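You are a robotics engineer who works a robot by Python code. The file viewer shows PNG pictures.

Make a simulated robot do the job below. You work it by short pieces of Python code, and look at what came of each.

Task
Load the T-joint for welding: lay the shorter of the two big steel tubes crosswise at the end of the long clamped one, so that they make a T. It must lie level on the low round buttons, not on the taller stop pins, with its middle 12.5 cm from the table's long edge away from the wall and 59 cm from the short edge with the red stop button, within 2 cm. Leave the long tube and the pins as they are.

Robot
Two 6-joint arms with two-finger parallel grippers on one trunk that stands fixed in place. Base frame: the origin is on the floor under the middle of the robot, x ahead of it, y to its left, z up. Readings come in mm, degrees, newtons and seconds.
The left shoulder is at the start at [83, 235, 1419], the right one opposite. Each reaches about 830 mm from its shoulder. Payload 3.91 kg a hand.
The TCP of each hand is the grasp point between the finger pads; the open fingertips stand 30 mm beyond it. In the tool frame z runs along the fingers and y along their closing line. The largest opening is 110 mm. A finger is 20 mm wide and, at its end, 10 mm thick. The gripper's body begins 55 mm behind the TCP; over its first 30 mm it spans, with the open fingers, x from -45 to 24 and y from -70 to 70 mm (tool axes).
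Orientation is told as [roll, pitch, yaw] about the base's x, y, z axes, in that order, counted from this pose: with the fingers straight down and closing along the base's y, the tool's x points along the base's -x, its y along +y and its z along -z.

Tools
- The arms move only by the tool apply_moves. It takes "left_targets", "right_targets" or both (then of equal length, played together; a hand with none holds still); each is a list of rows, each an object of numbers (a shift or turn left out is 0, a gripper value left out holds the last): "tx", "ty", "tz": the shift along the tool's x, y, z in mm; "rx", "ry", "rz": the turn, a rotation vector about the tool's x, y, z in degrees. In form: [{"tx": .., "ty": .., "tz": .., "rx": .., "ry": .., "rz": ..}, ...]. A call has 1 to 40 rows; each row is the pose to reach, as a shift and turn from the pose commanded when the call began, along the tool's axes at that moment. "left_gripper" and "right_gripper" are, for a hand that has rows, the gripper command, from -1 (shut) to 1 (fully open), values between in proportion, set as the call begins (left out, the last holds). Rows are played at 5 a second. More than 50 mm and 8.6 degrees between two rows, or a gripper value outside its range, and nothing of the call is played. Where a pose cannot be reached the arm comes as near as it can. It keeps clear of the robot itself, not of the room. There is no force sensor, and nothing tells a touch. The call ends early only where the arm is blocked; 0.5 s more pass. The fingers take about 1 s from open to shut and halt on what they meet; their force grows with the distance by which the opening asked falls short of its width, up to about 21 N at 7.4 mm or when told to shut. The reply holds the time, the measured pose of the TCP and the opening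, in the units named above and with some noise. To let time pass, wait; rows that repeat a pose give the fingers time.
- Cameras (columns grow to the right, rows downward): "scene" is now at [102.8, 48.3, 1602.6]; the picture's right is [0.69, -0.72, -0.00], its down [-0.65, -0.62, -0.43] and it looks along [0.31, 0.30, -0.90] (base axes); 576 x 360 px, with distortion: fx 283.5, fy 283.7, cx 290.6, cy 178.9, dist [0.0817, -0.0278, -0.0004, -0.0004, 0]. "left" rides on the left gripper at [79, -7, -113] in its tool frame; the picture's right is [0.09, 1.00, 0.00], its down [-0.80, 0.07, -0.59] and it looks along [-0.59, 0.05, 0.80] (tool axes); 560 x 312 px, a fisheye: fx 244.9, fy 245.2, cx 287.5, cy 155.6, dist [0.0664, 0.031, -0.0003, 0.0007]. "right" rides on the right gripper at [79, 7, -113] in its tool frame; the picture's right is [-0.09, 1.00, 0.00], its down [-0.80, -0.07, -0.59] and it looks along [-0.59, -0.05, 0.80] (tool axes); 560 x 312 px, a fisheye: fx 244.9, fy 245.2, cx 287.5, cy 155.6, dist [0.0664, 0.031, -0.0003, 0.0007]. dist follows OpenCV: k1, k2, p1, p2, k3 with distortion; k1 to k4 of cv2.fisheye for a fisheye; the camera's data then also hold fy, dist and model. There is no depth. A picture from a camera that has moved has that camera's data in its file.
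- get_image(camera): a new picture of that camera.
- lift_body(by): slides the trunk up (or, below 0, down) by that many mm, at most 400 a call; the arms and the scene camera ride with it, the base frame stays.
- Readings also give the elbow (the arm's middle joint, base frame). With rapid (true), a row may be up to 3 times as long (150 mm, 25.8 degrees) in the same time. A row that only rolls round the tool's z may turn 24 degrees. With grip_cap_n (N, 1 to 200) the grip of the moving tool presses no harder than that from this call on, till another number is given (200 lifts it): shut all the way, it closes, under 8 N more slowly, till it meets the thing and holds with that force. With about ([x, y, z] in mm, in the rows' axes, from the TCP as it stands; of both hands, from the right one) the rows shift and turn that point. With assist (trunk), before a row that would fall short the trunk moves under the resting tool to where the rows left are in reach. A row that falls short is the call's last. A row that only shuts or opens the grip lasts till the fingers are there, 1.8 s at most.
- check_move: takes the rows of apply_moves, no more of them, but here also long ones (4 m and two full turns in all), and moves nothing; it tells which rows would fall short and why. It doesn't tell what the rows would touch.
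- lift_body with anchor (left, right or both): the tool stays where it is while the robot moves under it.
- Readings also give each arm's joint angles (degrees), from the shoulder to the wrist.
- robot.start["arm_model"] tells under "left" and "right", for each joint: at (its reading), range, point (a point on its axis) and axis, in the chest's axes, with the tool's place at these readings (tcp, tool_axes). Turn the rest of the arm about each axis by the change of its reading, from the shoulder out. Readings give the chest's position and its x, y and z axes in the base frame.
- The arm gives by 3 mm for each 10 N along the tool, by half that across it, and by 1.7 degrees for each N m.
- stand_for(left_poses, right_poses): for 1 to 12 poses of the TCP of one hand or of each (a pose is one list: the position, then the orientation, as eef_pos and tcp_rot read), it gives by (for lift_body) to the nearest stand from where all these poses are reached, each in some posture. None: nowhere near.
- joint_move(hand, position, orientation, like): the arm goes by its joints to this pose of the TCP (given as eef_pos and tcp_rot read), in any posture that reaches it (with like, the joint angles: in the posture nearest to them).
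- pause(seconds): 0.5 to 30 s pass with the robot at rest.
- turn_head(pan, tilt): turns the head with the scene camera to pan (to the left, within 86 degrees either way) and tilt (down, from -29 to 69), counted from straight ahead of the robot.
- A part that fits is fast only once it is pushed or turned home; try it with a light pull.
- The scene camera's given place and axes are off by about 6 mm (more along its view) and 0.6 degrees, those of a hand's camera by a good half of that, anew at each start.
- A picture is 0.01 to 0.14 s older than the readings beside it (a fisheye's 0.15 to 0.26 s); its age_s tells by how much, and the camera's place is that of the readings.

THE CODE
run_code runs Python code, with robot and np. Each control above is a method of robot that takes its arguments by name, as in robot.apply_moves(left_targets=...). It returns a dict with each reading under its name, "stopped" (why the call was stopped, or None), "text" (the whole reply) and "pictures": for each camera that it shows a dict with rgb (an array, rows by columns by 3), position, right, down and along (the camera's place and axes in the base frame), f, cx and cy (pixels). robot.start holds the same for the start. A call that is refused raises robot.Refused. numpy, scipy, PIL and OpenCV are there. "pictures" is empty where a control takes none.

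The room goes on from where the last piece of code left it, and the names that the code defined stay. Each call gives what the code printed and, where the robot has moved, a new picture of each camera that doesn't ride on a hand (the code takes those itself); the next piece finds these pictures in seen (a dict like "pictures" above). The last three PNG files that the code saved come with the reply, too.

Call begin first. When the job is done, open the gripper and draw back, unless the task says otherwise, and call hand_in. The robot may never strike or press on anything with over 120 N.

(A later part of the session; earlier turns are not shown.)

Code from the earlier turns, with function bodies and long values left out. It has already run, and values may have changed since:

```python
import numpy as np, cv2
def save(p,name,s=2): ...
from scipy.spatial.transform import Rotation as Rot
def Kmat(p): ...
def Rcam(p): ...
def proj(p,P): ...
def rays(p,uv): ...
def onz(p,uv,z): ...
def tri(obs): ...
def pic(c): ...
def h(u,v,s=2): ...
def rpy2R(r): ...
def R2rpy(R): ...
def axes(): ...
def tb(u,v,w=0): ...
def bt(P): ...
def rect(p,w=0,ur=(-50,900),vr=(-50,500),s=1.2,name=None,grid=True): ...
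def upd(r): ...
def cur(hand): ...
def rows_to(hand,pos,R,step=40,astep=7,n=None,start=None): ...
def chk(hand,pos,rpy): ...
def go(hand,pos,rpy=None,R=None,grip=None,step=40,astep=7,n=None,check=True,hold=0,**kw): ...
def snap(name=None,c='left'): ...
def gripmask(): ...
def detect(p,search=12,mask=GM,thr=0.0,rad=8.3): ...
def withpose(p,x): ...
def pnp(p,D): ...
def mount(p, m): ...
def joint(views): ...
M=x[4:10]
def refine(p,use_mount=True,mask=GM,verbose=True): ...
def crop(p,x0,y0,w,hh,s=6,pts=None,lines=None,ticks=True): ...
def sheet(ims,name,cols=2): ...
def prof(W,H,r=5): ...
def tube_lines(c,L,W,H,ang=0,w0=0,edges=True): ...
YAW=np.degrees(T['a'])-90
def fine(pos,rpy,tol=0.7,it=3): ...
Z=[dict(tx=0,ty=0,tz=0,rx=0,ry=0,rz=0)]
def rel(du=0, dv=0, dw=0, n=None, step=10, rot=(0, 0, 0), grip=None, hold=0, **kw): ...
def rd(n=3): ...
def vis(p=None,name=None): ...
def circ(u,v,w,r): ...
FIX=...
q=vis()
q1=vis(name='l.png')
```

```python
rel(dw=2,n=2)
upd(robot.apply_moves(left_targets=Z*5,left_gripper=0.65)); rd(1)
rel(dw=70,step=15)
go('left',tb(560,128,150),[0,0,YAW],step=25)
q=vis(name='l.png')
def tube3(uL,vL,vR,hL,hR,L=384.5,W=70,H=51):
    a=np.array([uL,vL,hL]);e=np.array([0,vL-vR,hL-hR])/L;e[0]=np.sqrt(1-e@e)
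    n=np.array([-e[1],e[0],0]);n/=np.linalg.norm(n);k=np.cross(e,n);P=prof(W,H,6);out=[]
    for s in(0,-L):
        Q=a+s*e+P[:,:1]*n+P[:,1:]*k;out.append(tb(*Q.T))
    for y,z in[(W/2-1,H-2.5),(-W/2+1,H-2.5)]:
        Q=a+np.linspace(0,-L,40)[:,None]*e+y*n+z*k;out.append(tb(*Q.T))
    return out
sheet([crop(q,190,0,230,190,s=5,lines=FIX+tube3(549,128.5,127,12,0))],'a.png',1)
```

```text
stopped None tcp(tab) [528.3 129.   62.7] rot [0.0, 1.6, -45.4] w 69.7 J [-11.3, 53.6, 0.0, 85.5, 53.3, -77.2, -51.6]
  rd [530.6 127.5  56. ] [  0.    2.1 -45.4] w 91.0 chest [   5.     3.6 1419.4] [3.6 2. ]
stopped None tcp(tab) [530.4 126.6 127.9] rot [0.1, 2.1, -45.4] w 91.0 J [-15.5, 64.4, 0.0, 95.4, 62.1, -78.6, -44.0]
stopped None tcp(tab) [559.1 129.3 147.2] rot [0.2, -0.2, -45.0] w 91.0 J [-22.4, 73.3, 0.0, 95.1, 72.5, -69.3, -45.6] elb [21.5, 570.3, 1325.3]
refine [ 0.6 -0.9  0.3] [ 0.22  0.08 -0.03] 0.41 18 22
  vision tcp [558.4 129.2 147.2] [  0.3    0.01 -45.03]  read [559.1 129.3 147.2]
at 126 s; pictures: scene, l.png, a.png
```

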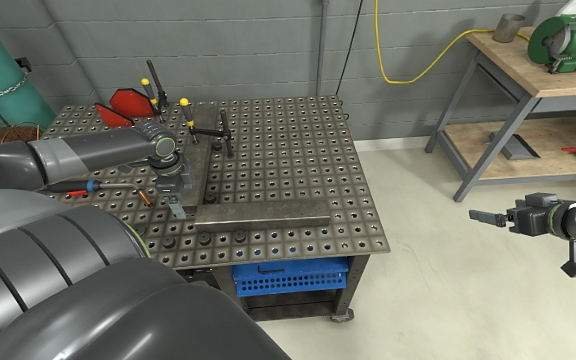

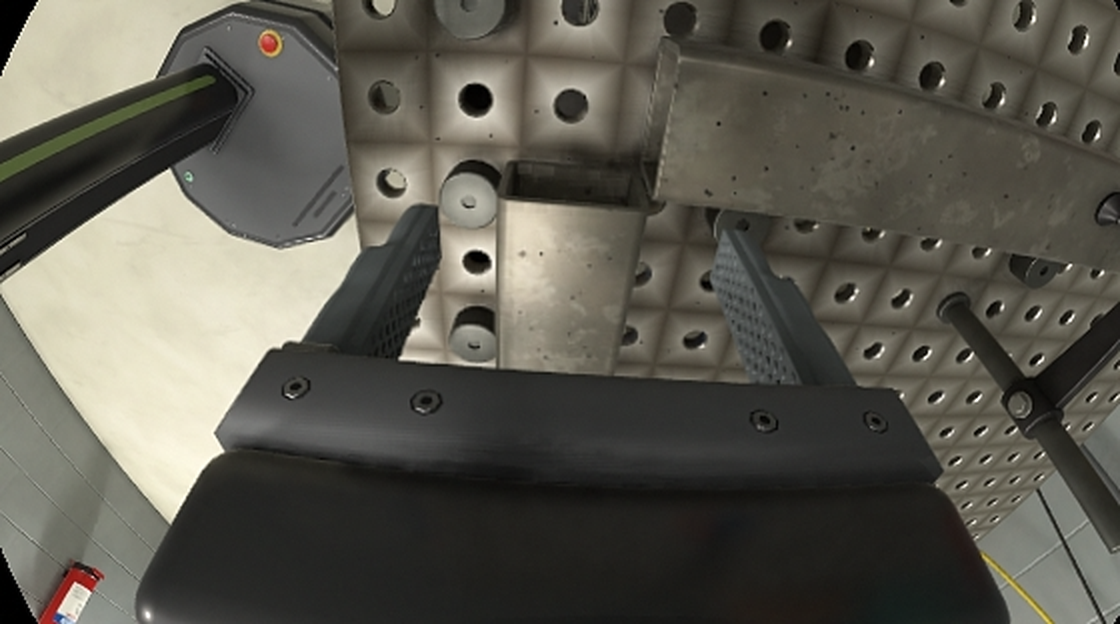

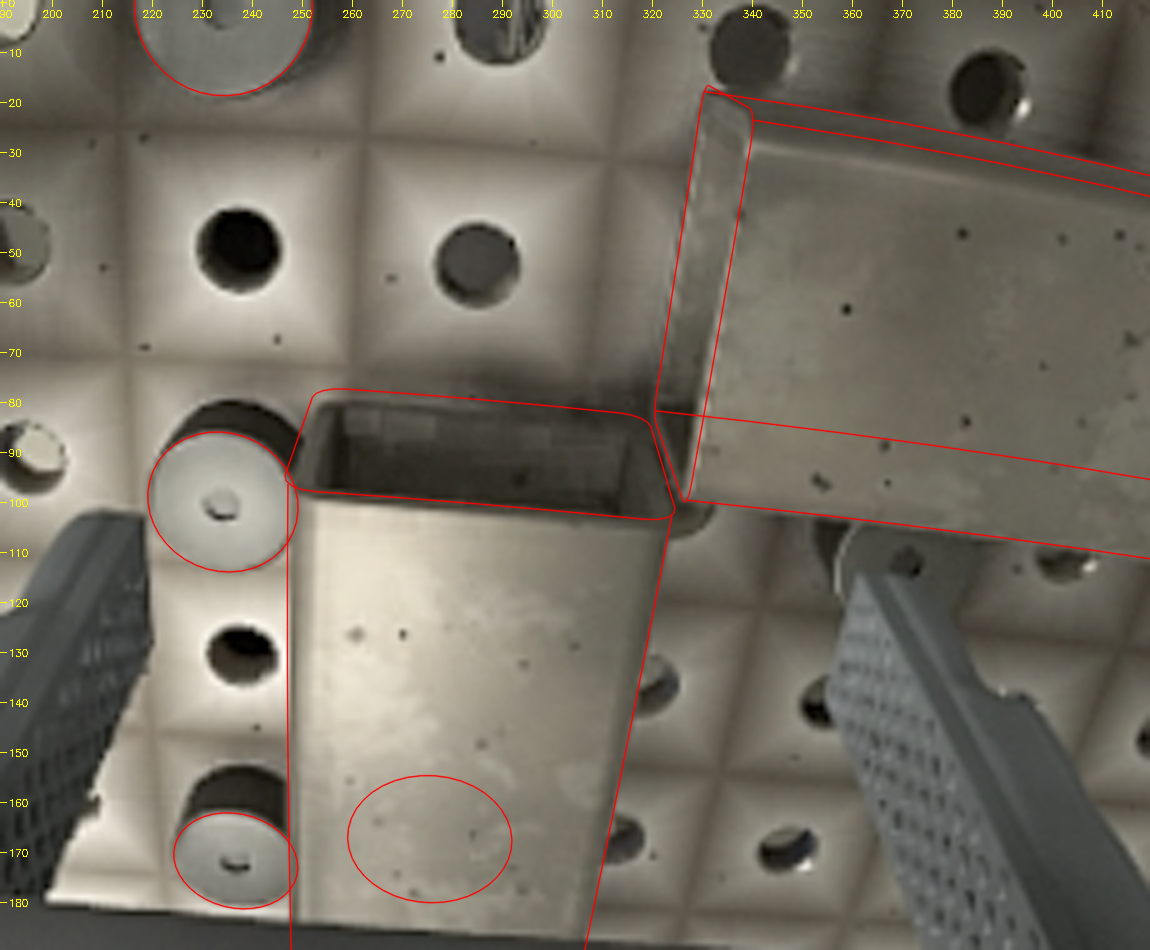

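```python
def tilt_pose(deg):
    U,Vv=axes(); return Rot.from_rotvec(np.radians(deg)*Vv).as_matrix()@rpy2R([0,0,YAW])
go('left',tb(415,127.7,110),R=tilt_pose(1.3),step=25)
go('left',tb(415,127.7,75),R=tilt_pose(1.3),step=12); rd(1)
go('left',tb(415,127.7,59),R=tilt_pose(1.3),step=6); rd(1)
qa=vis()
upd(robot.apply_moves(left_targets=Z*9,left_gripper=-1)); rd(1)
qb=vis()
rel(du=20,dw=2,step=2); rd(1)
qc=vis(name='l.png')
sheet([crop(p,190,0,200,190,s=3,lines=FIX) for p in (qa,qb,qc)],'a.png',3)
```

```text
stopped None tcp(tab) [417.9 128.3 111.5] rot [-0.1, 1.3, -45.0] w 91.0 J [0.8, 46.6, 0.0, 94.4, 45.9, -94.6, -41.7] elb [103.2, 487.7, 1177.5]
stopped None tcp(tab) [413.8 128.3  75.9] rot [-0.2, 1.3, -45.0] w 91.0 J [1.4, 41.9, 0.0, 89.1, 41.0, -91.5, -45.3] elb [108.1, 468.2, 1159.3]
  rd [413.8 128.3  76. ] [ -0.1   1.3 -45. ] w 91.0 chest [   4.3    1.2 1418.5] [4.1 1.7]
stopped None tcp(tab) [413.5 128.2  59.3] rot [-0.1, 1.3, -45.0] w 91.0 J [1.6, 40.2, 0.0, 86.2, 39.3, -89.4, -47.0] elb [109.1, 458.5, 1152.7]
  rd [413.5 128.3  59.4] [ -0.1   1.3 -45. ] w 91.0 chest [   4.2    1.2 1418.5] [4.  1.6]
refine [ 0.2 -1.1 -1.4] [0.19 0.12 0.14] 0.25 13 16
  vision tcp [413.  128.   57.7] [ -0.05   1.52 -44.86]  read [413.5 128.3  59.4]
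  rd [413.5 127.9  59.8] [ -0.1   1.2 -45. ] w 70.2 chest [   3.9    0.9 1418.5] [3.8 1.4]
refine [-0.2 -0.3 -1. ] [-0.06  0.01  0.11] 0.38 15 16
  vision tcp [413.4 127.6  58.8] [ -0.15   1.17 -44.89]  read [413.5 127.9  59.8]
stopped None tcp(tab) [430.2 127.8  58.8] rot [0.1, 0.7, -45.2] w 69.8 J [-1.0, 42.6, 0.0, 87.5, 41.9, -87.3, -47.1]
  rd [430.3 127.8  58.8] [  0.1   0.7 -45.2] w 69.8 chest [   9.     2.3 1419.6] [5.5 1.4]
refine [ 1.3 -0.2 -0.9] [-0.04  0.06  0.04] 0.19 12 13
  vision tcp [429.3 128.5  57.8] [  0.03   0.71 -45.16]  read [430.3 127.8  58.8]
at 138 s; pictures: scene, l.png, a.png
```

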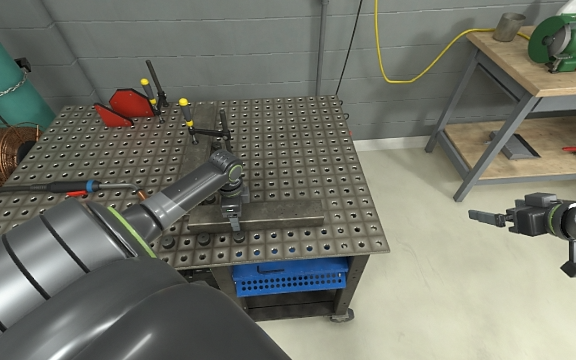

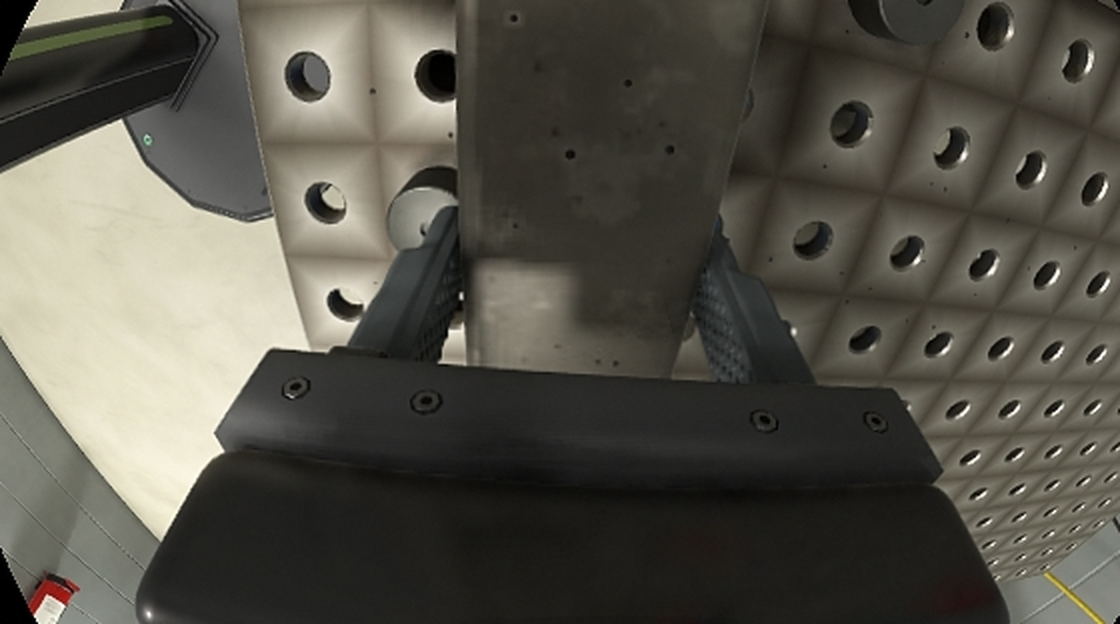

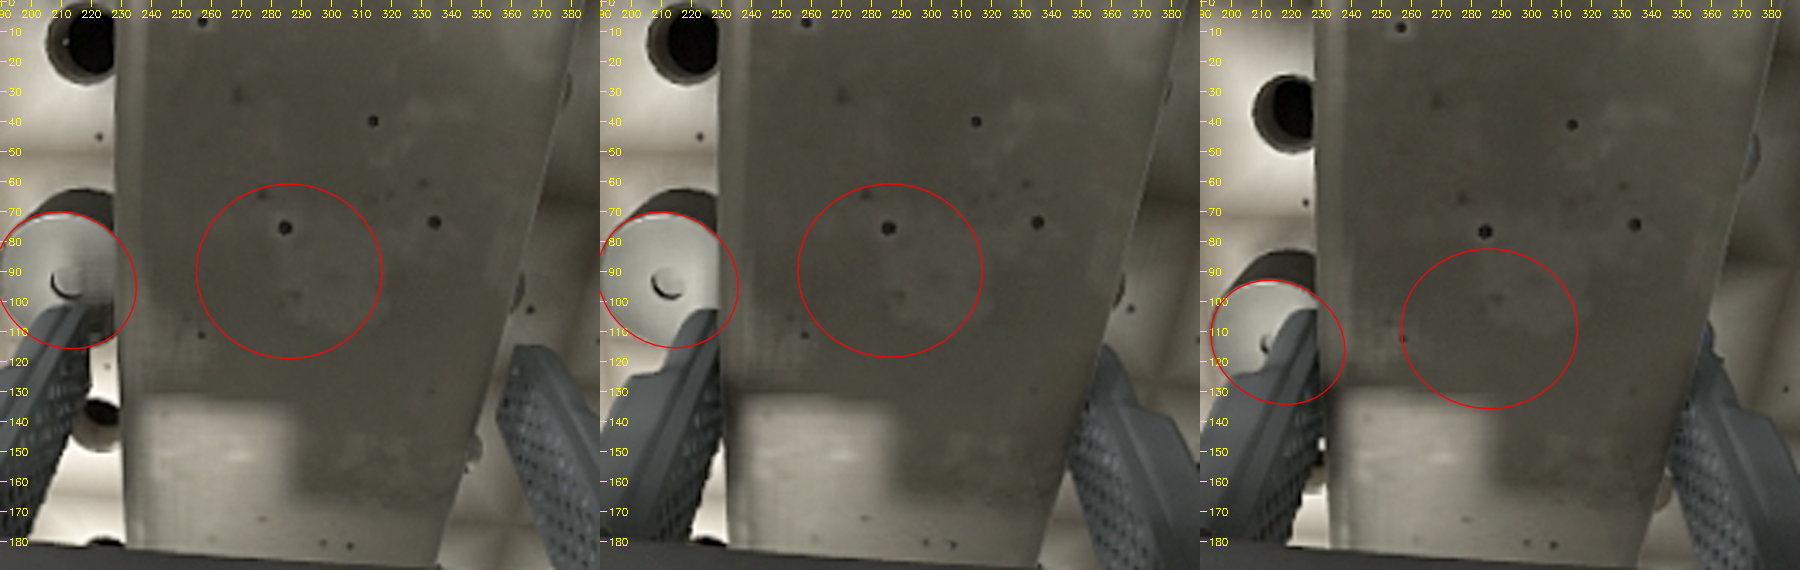

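```python
rel(du=45,dw=2,step=2.5); rd(1)
qa=vis()
u=bt(cur('left')[0])[0]
rel(du=min(52,527-u),step=2.5,rot=(0,-0.7,0)); rd(1)
qb=vis(name='l.png')
sheet([crop(p,190,0,220,190,s=4,lines=FIX) for p in (qa,qb)],'a.png',2)
```

```text
stopped None tcp(tab) [475.8 127.7  60.6] rot [0.0, 0.7, -45.1] w 69.8 J [-6.3, 48.1, 0.0, 87.6, 47.8, -82.5, -48.5]
  rd [475.9 127.7  60.7] [  0.    0.7 -45.2] w 69.8 chest [   8.5    2.8 1419.6] [5.1 1.7]
refine [0.5 0.3 0.1] [-0.05  0.15 -0.04] 0.27 10 11
  vision tcp [475.9 128.   60.7] [ -0.14   0.77 -45.24]  read [475.9 127.7  60.7]
stopped None tcp(tab) [529.3 127.   58.6] rot [0.0, 0.3, -45.1] w 69.8 J [-12.5, 53.9, 0.0, 86.0, 54.6, -75.4, -51.5]
  rd [529.4 126.9  58.6] [  0.    0.3 -45.1] w 69.8 chest [   6.1    4.4 1417.7] [5.1 3. ]
refine [4.8 0.1 3.2] [ 0.57  1.12 -0.12] 0.05 4 4
  vision tcp [528.4 129.5  60.1] [ -0.39   1.49 -45.23]  read [529.4 126.9  58.6]
at 149 s; pictures: scene, l.png, a.png
```

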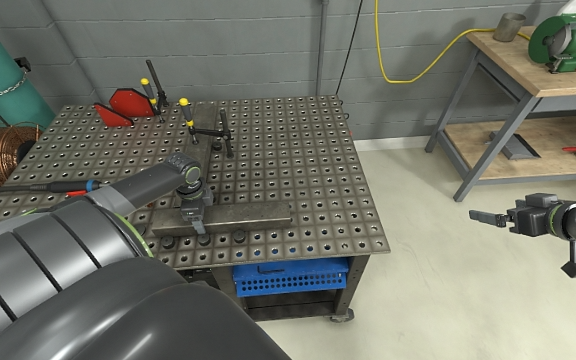

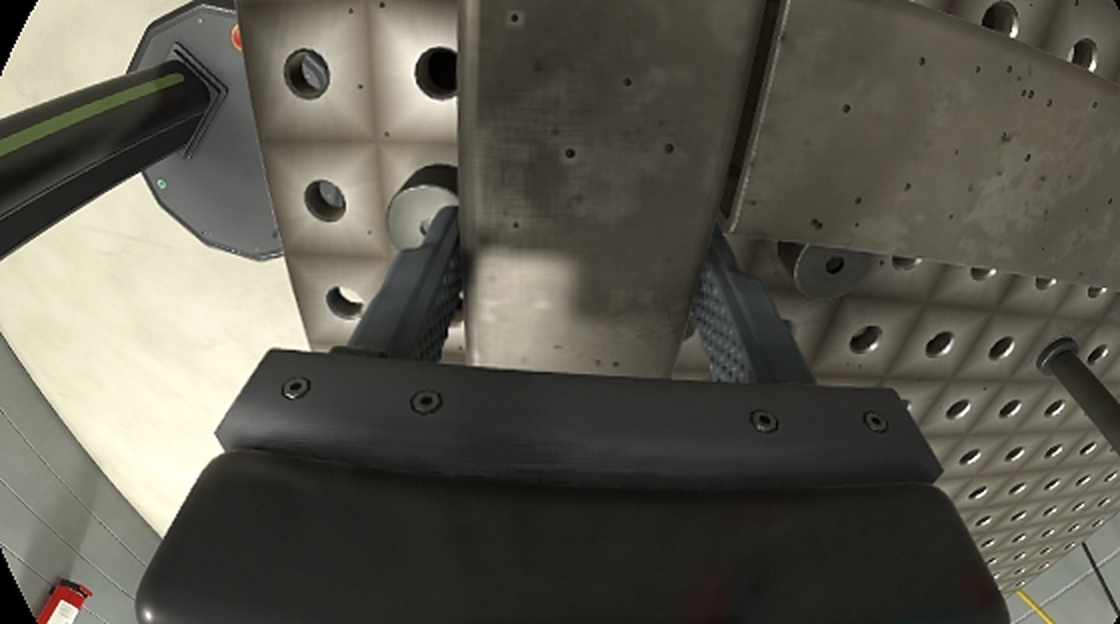

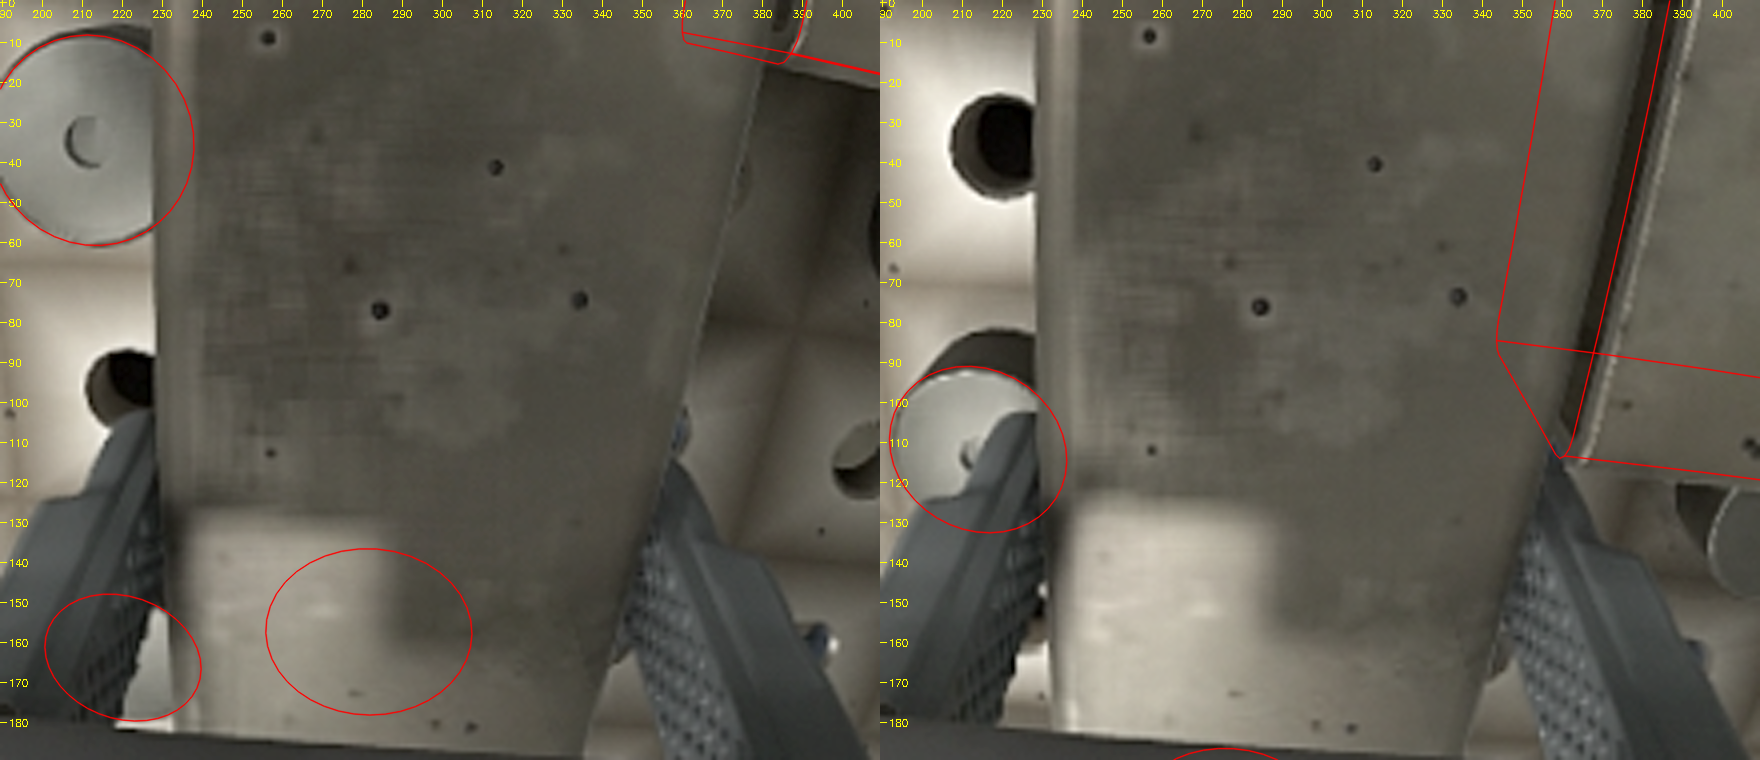

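```python
rel(dw=-2.5,rot=(0,-1.8,0),n=5); rd(1)
upd(robot.apply_moves(left_targets=Z*5,left_gripper=0.65)); rd(1)
rel(dw=70,step=15)
go('left',tb(660,128,135),[0,0,YAW],step=25)
q=vis(name='l.png')
sheet([crop(q,190,0,230,190,s=5,lines=FIX+tube3(662,127.5,127.5,0,12.5))],'a.png',1)
```

```text
stopped None tcp(tab) [531.  126.7  57.4] rot [0.0, -1.0, -45.1] w 69.8 J [-12.9, 54.2, 0.0, 85.4, 56.0, -74.1, -52.4]
  rd [531.  126.7  57.4] [  0.   -0.9 -45.1] w 69.8 chest [   5.8    3.3 1418.8] [4.6 3. ]
  rd [531.2 126.8  60.5] [ -0.1  -1.4 -45.1] w 90.9 chest [   4.     3.6 1418.2] [3.6 2. ]
stopped None tcp(tab) [529.7 126.4 130.1] rot [-0.1, -1.4, -45.1] w 90.9 J [-17.0, 66.2, 0.0, 95.0, 66.4, -74.5, -44.9]
stopped None tcp(tab) [660.  130.2 134.8] rot [0.3, 0.0, -45.1] w 90.9 J [-35.6, 79.6, 0.0, 84.8, 86.0, -54.7, -61.3] elb [2.0, 572.9, 1372.5]
refine [ 1.2 -0.3 -1.5] [ 0.09 -0.09  0.11] 0.31 26 26
  vision tcp [659.  131.2 133.3] [  0.43  -0.   -44.99]  read [660.  130.2 134.8]
at 156 s; pictures: scene, l.png, a.png
```

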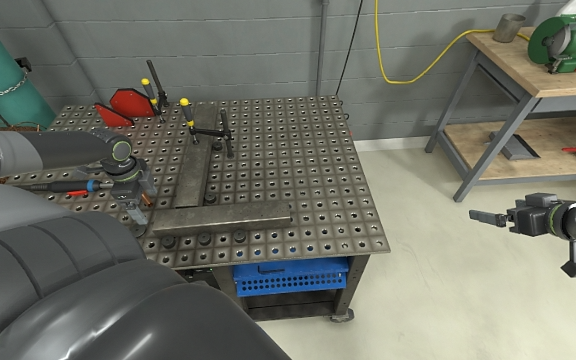

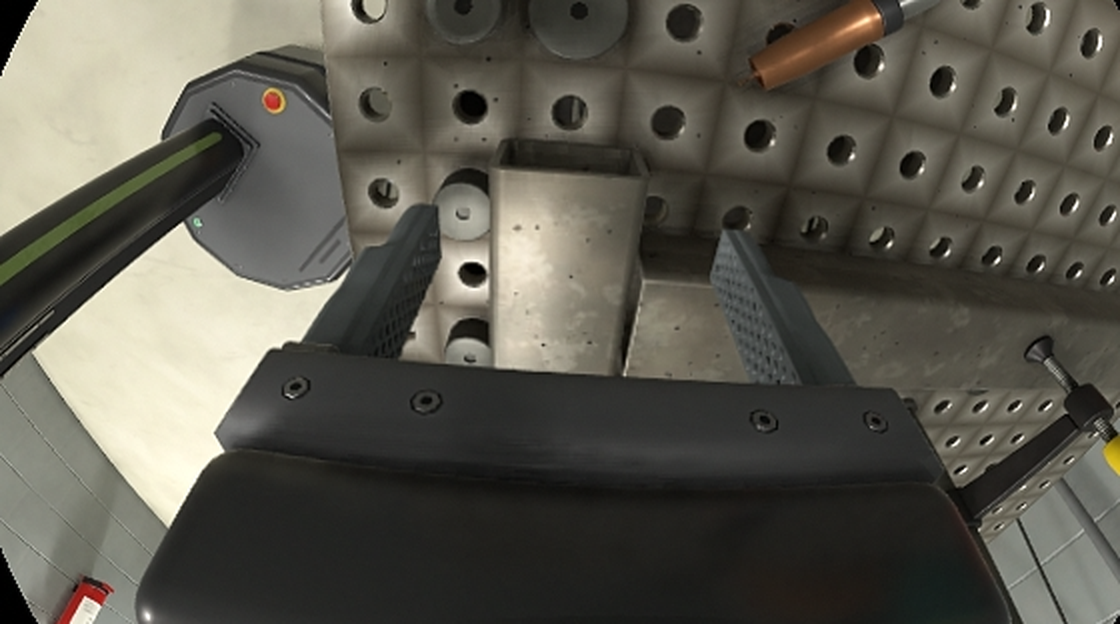

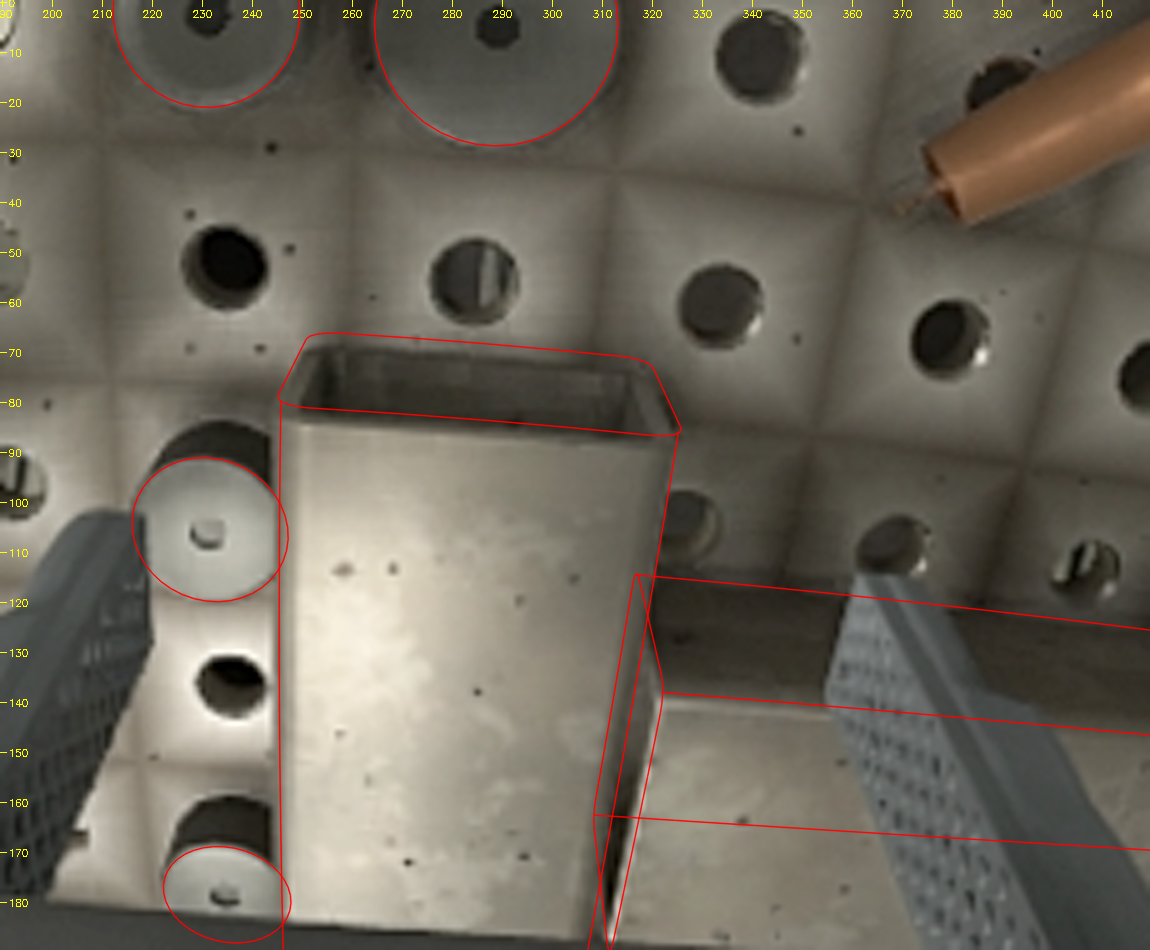

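```python
go('left',tb(643,127,95),R=tilt_pose(-1.2),step=15); rd(1)
go('left',tb(643,127,68),R=tilt_pose(-1.2),step=8); rd(1)
go('left',tb(643,127,56.5),R=tilt_pose(-1.2),step=4); rd(1)
upd(robot.apply_moves(left_targets=Z*9,left_gripper=-1)); rd(1)
qa=vis()
rel(dw=11,rot=(0,2,0),n=6); rd(2)
qb=vis(name='l.png')
sheet([crop(p,190,0,220,190,s=4,lines=FIX) for p in (qa,qb)],'a.png',2)
```

```text
stopped None tcp(tab) [641.4 124.3  96.6] rot [-0.1, -0.8, -45.1] w 90.9 J [-28.5, 70.1, 0.0, 82.7, 76.5, -59.8, -61.2] elb [-3.5, 561.2, 1316.3]
  rd [641.4 124.4  96.8] [  0.   -0.8 -45.1] w 90.9 chest [   5.5    2.7 1418.7] [3.3 2.3]
stopped None tcp(tab) [644.6 127.9  66.9] rot [-0.2, -1.3, -45.3] w 90.9 J [-24.4, 64.7, 0.0, 77.1, 73.3, -61.2, -65.7] elb [-2.2, 546.3, 1281.8]
  rd [644.7 127.8  67.1] [ -0.2  -1.3 -45.3] w 90.9 chest [   5.5    2.6 1418.7] [3.3 2.3]
stopped None tcp(tab) [645.3 125.5  55.9] rot [-0.2, -1.3, -45.3] w 90.9 J [-23.6, 63.0, 0.0, 75.7, 72.0, -61.1, -66.7] elb [-0.1, 545.3, 1271.2]
  rd [645.1 125.5  56. ] [ -0.1  -1.3 -45.3] w 90.9 chest [   5.5    2.6 1418.7] [3.3 2.3]
  rd [645.3 126.2  57.3] [  0.2  -1.3 -44.8] w 70.1 chest [   4.8    3.1 1419.2] [3.8 2.7]
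refine [-0.1  0.5  0.1] [-0.13 -0.1   0.  ] 0.34 11 13
  vision tcp [645.4 126.4  57.6] [  0.18  -1.46 -44.8 ]  read [645.3 126.2  57.3]
stopped None tcp(tab) [642.6 127.   66.4] rot [0.0, 0.6, -44.9] w 70.0 J [-24.2, 64.1, 0.0, 78.4, 69.8, -62.2, -62.8]
  rd [642.6 127.1  66.4] [  0.    0.7 -45. ] w 70.0 chest [   5.5    3.9 1419.9] [4.  3.1]
refine [ 0.3 -0.3 -0.4] [0.12 0.17 0.04] 0.4 12 14
  vision tcp [642.5 127.1  65.7] [ -0.04   0.91 -44.96]  read [642.6 127.1  66.4]
at 167 s; pictures: scene, l.png, a.png
```

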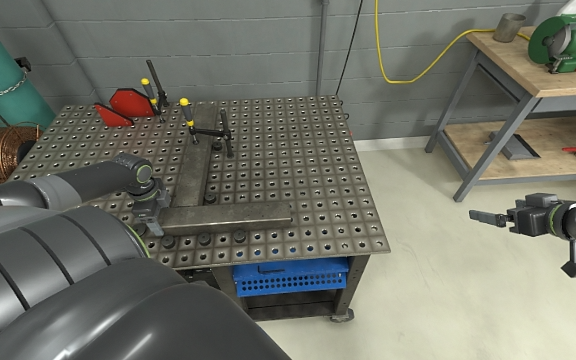

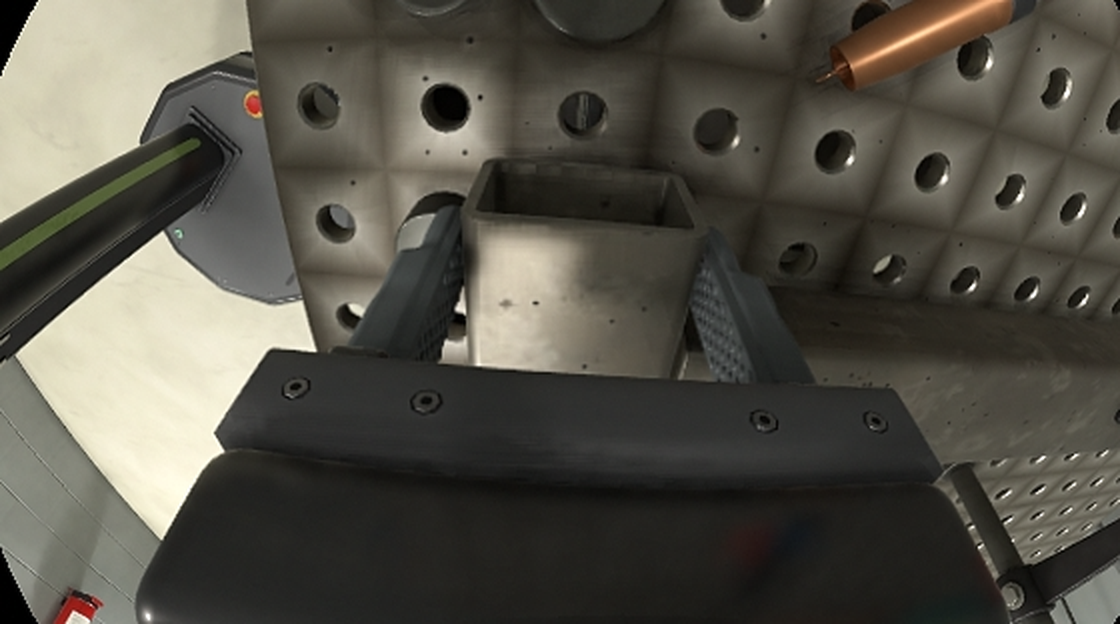

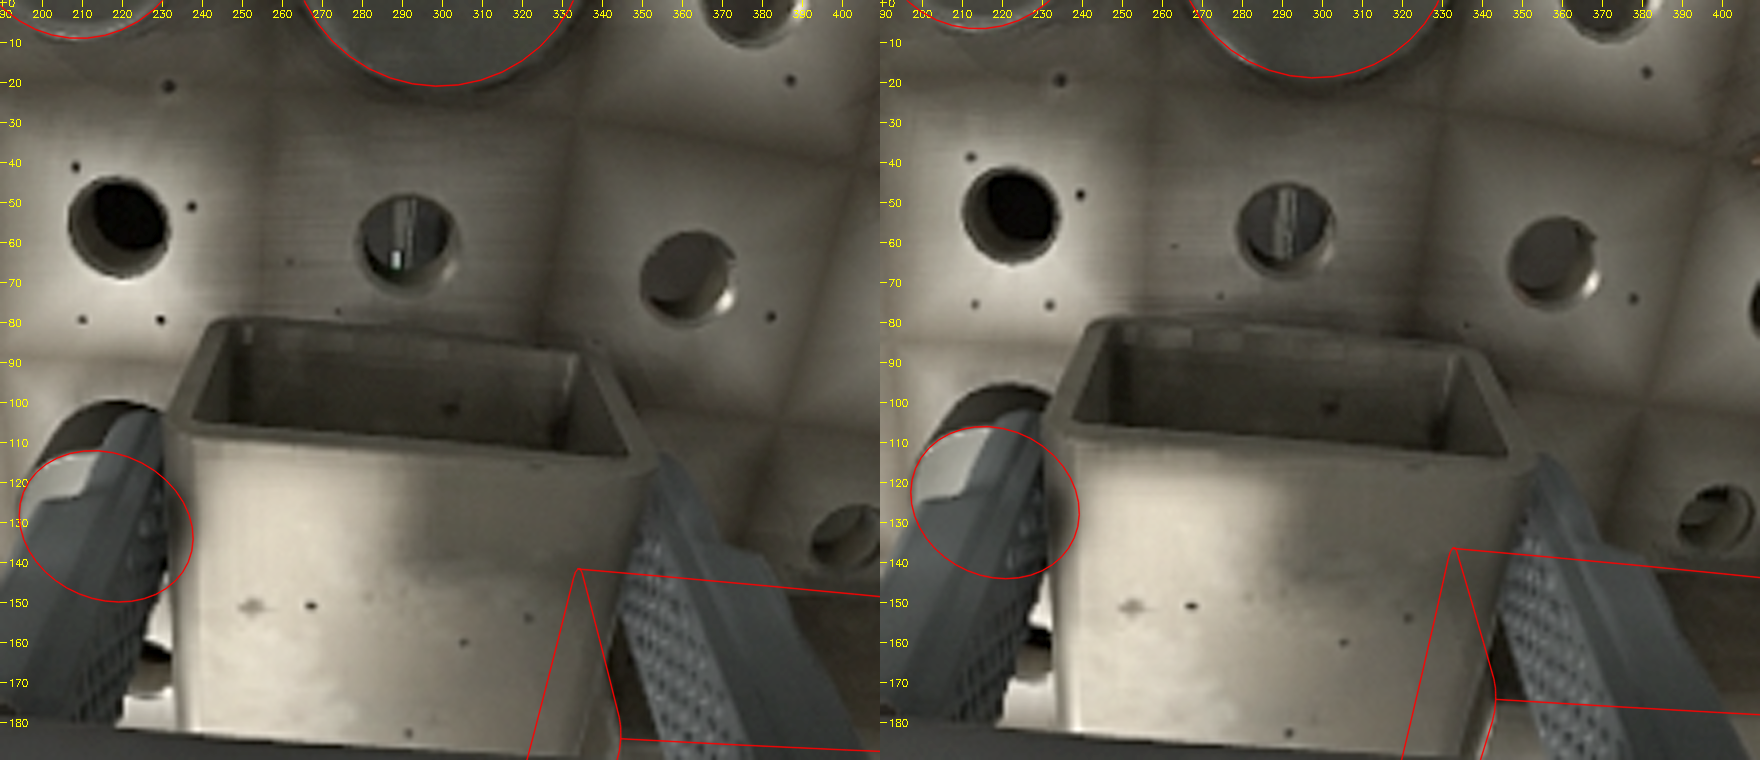

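```python
rel(dw=3,dv=0.7,n=2)
rel(du=32,step=2.5); rd(1)
qa=vis()
if bt(cur('left')[0])[2]<68: rel(dw=2.5,n=2); rd(1)
rel(du=40,step=2.5); rd(1)
qb=vis(name='l.png')
sheet([crop(p,190,0,220,190,s=4,lines=FIX) for p in (qa,qb)],'a.png',2)
```

```text
stopped None tcp(tab) [641.9 126.4  69.4] rot [0.2, 0.8, -45.1] w 70.0 J [-24.4, 64.6, 0.0, 79.0, 69.8, -62.4, -62.4]
stopped None tcp(tab) [673.1 126.2  67.7] rot [-0.1, 0.3, -45.0] w 70.0 J [-26.6, 66.0, 0.0, 74.6, 75.2, -59.2, -68.5]
  rd [673.3 126.1  67.6] [ -0.1   0.3 -45. ] w 70.0 chest [   6.     3.8 1418.3] [4.3 3. ]
refine [-0.4  0.3 -0.6] [ 0.02 -0.17  0.14] 0.46 13 16
  vision tcp [673.5 126.5  67.1] [  0.03   0.19 -44.86]  read [673.3 126.1  67.6]
stopped None tcp(tab) [672.3 126.6  70.2] rot [-0.1, 0.7, -45.0] w 70.0 J [-26.9, 66.5, 0.0, 75.2, 75.0, -59.4, -67.7]
  rd [672.4 126.6  70.2] [ -0.1   0.7 -45. ] w 70.0 chest [   6.     4.  1418.3] [4.4 3.1]
stopped None tcp(tab) [714.6 127.3  71.1] rot [0.0, 0.3, -45.0] w 70.0 J [-29.5, 67.9, 0.0, 69.7, 81.4, -56.3, -75.6]
  rd [714.7 127.3  71.2] [  0.    0.3 -45. ] w 70.0 chest [   5.5    5.2 1418.6] [4.2 3.7]
refine [-0.5 -0.6 -1.3] [ 0.06 -0.1   0.09] 0.31 14 17
  vision tcp [714.6 126.9  69.9] [  0.11   0.27 -44.91]  read [714.7 127.3  71.2]
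at 178 s; pictures: scene, l.png, a.png
```

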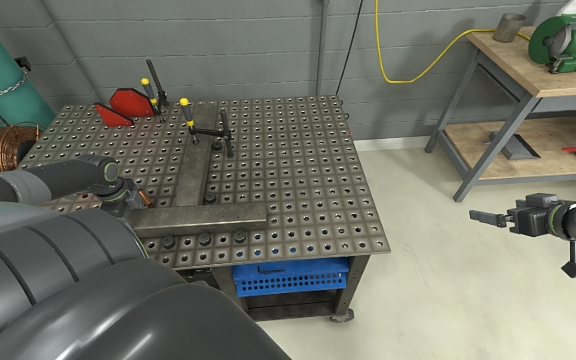

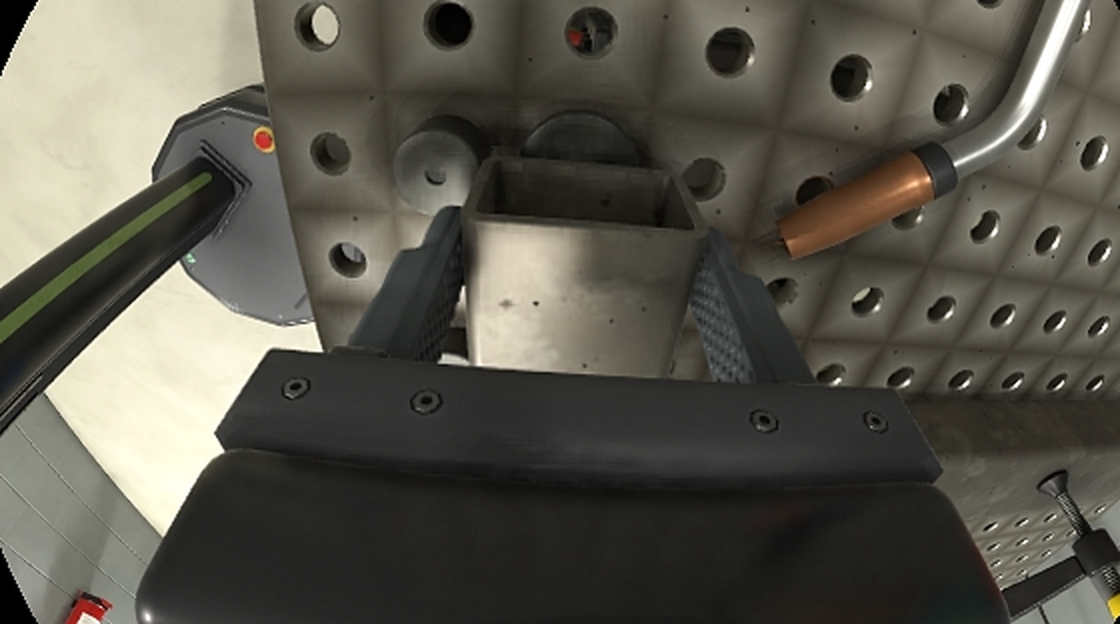

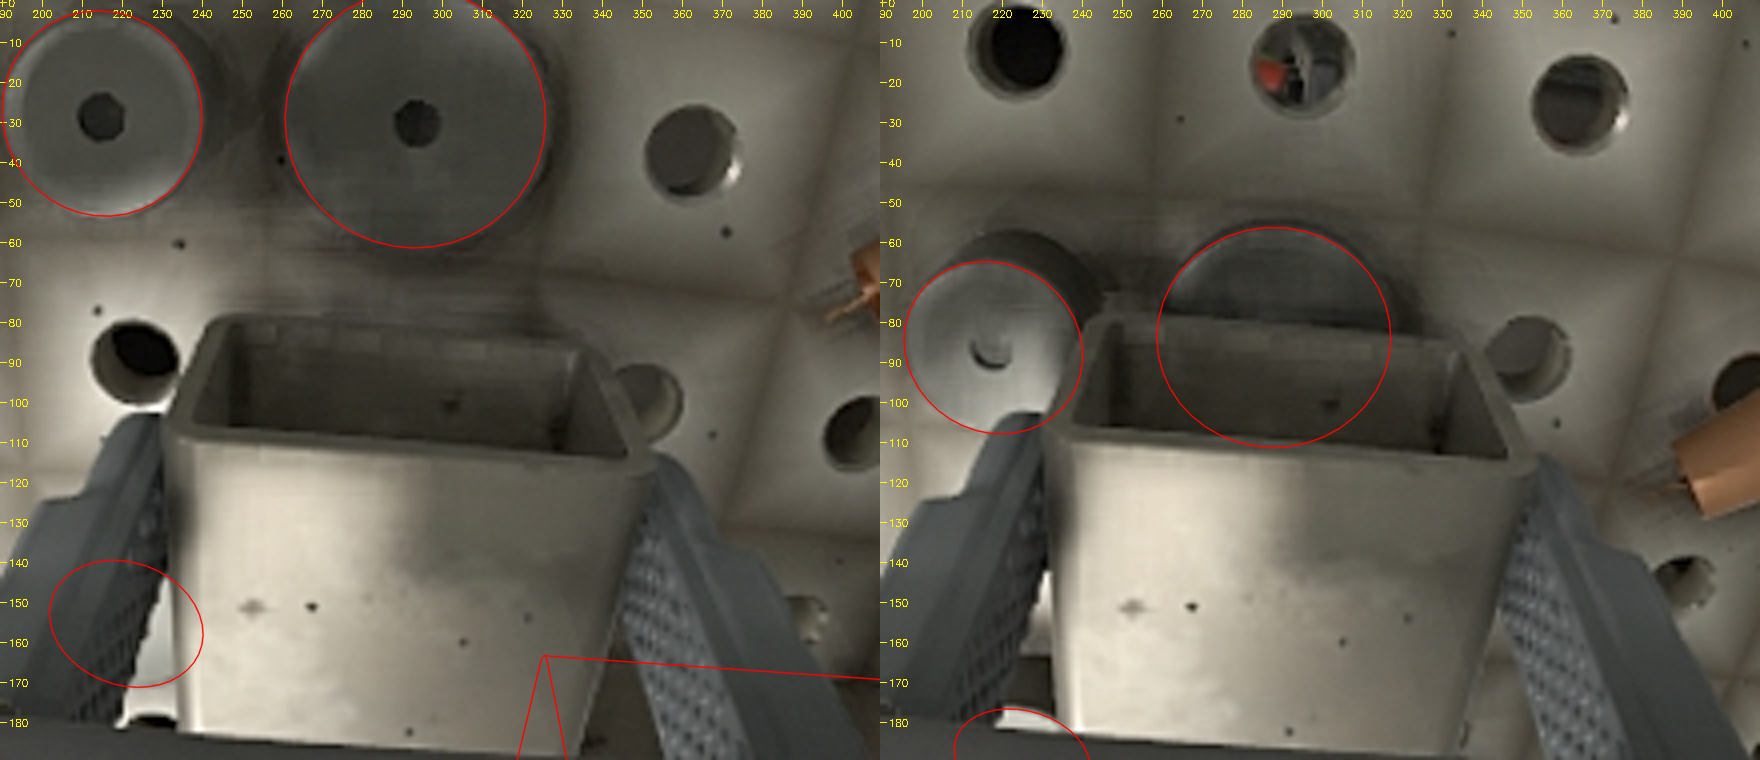

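```python
rel(du=50,step=2.5); rd(1)
qa=vis()
w=bt(cur('left')[0])[2]
rel(dw=-(w-63.5)-2,rot=(0,-0.4,0),n=8); rd(2)
qb=vis(name='l.png')
sheet([crop(p,190,0,220,190,s=4,lines=FIX+tube3(779.5,127,127,7,7)) for p in (qa,qb)],'a.png',2)
```

```text
stopped None tcp(tab) [764.8 127.8  71.4] rot [-0.1, 0.2, -45.2] w 70.0 J [-30.0, 68.4, 0.0, 60.1, 89.0, -55.4, -87.9]
  rd [764.9 127.8  71.4] [ -0.1   0.1 -45.1] w 70.0 chest [   5.     5.8 1418.5] [3.8 4.1]
refine [ 0.2  0.  -0.5] [-0.03 -0.18  0.12] 0.35 15 18
  vision tcp [764.5 128.3  71.1] [  0.    -0.05 -44.98]  read [764.9 127.8  71.4]
stopped None tcp(tab) [765.8 127.7  64.8] rot [-0.1, 0.1, -45.0] w 70.0 J [-28.8, 67.2, 0.0, 58.8, 87.8, -55.5, -88.5]
  rd [765.8 127.7  65.1] [ -0.1   0.2 -45. ] w 70.0 chest [   5.     6.2 1419.6] [3.2 4.6]
refine [-0.2 -0.3 -0.5] [0.37 0.13 0.01] 0.41 13 14
  vision tcp [766.4 127.7  64.2] [  0.07   0.56 -44.99]  read [765.8 127.8  65.1]
at 187 s; pictures: scene, l.png, a.png
```

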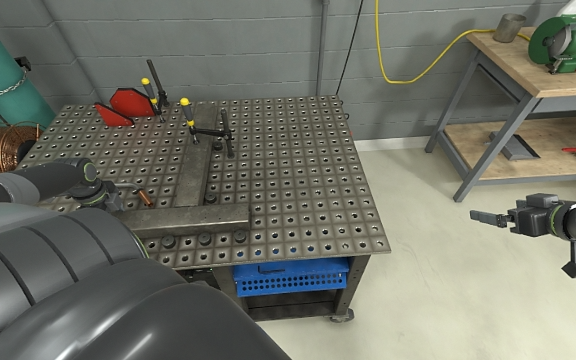

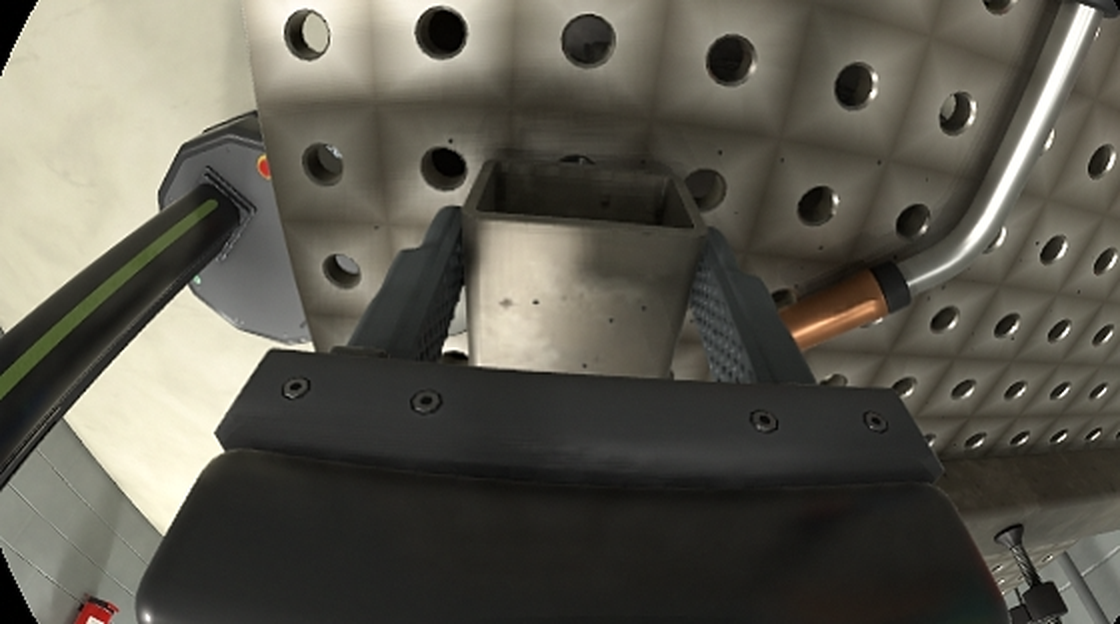

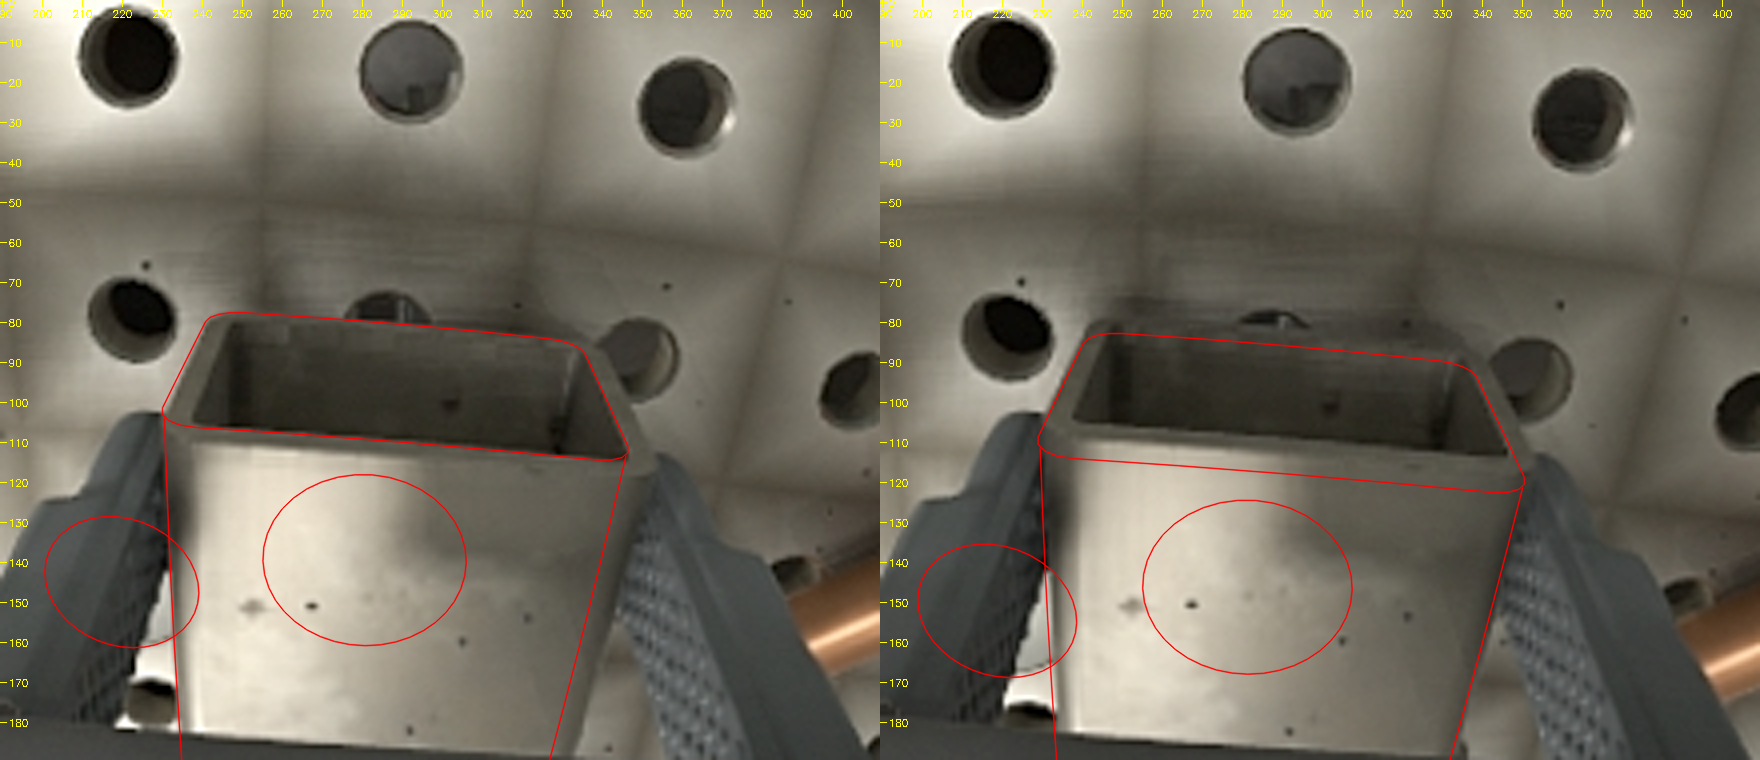

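```python
rel(dw=-2.5,n=3); rd(1)
upd(robot.apply_moves(left_targets=Z*5,left_gripper=0.65)); rd(1)
rel(dw=75,step=15)
F1=vis()
go('left',tb(600,125,170),[0,0,YAW],step=25,grip=1)
go('left',tb(590,70,190),[0,0,45],step=25)
F2=vis(name='l.png')
TL=tube3(782,127.3,127.3,7,7)
sheet([crop(F1,200,20,170,170,s=5,lines=FIX+TL)],'a.png',1)
sheet([crop(F2,80,30,400,160,s=4,lines=FIX+TL)],'b.png',1)
```

```text
stopped None tcp(tab) [766.7 127.2  63.3] rot [-0.1, 0.3, -44.9] w 70.0 J [-28.6, 67.0, 0.0, 58.6, 87.7, -55.5, -88.5]
  rd [766.7 127.2  63.3] [  0.    0.3 -44.9] w 70.0 chest [   4.6    6.3 1419. ] [2.9 4. ]
  rd [765.7 126.6  63.2] [ -0.1   0.2 -44.9] w 90.9 chest [   4.8    3.  1418.4] [3.1 2.5]
stopped None tcp(tab) [764.8 125.8 137.5] rot [-0.1, 0.3, -44.9] w 90.9 J [-43.7, 81.0, 0.0, 70.0, 103.6, -49.6, -84.6]
refine [-0.4  0.2 -0.7] [-0.08  0.05 -0.04] 0.29 30 34
  vision tcp [765.1 125.4 136.8] [ -0.19   0.27 -44.94]  read [764.8 125.8 137.5]
stopped None tcp(tab) [601.1 126.3 171.4] rot [0.3, 0.2, -44.8] w 109.9 J [-35.4, 85.9, 0.0, 95.5, 84.7, -55.8, -47.9] elb [23.3, 580.8, 1403.1]
NOT MOVED left hand would fall short: row 12, 13 (row 12: the arm can't take that pose from this posture; short by 5.0 mm and 6.0 degrees; no clear posture reaches the last pose from here; it does with the tool turned by [-15.0, 0.0, 0.0] degrees about the base axes; with assist the robot looks for a place from which the rows are in reach)
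refine [-1.7 -1.6 -1.2] [ 0.1  -0.29  0.02] 0.3 26 28
  vision tcp [601.  124.5 170.4] [  0.57   0.06 -44.78]  read [601.1 126.3 171.4]
at 194 s; pictures: scene, l.png, a.png, b.png
```

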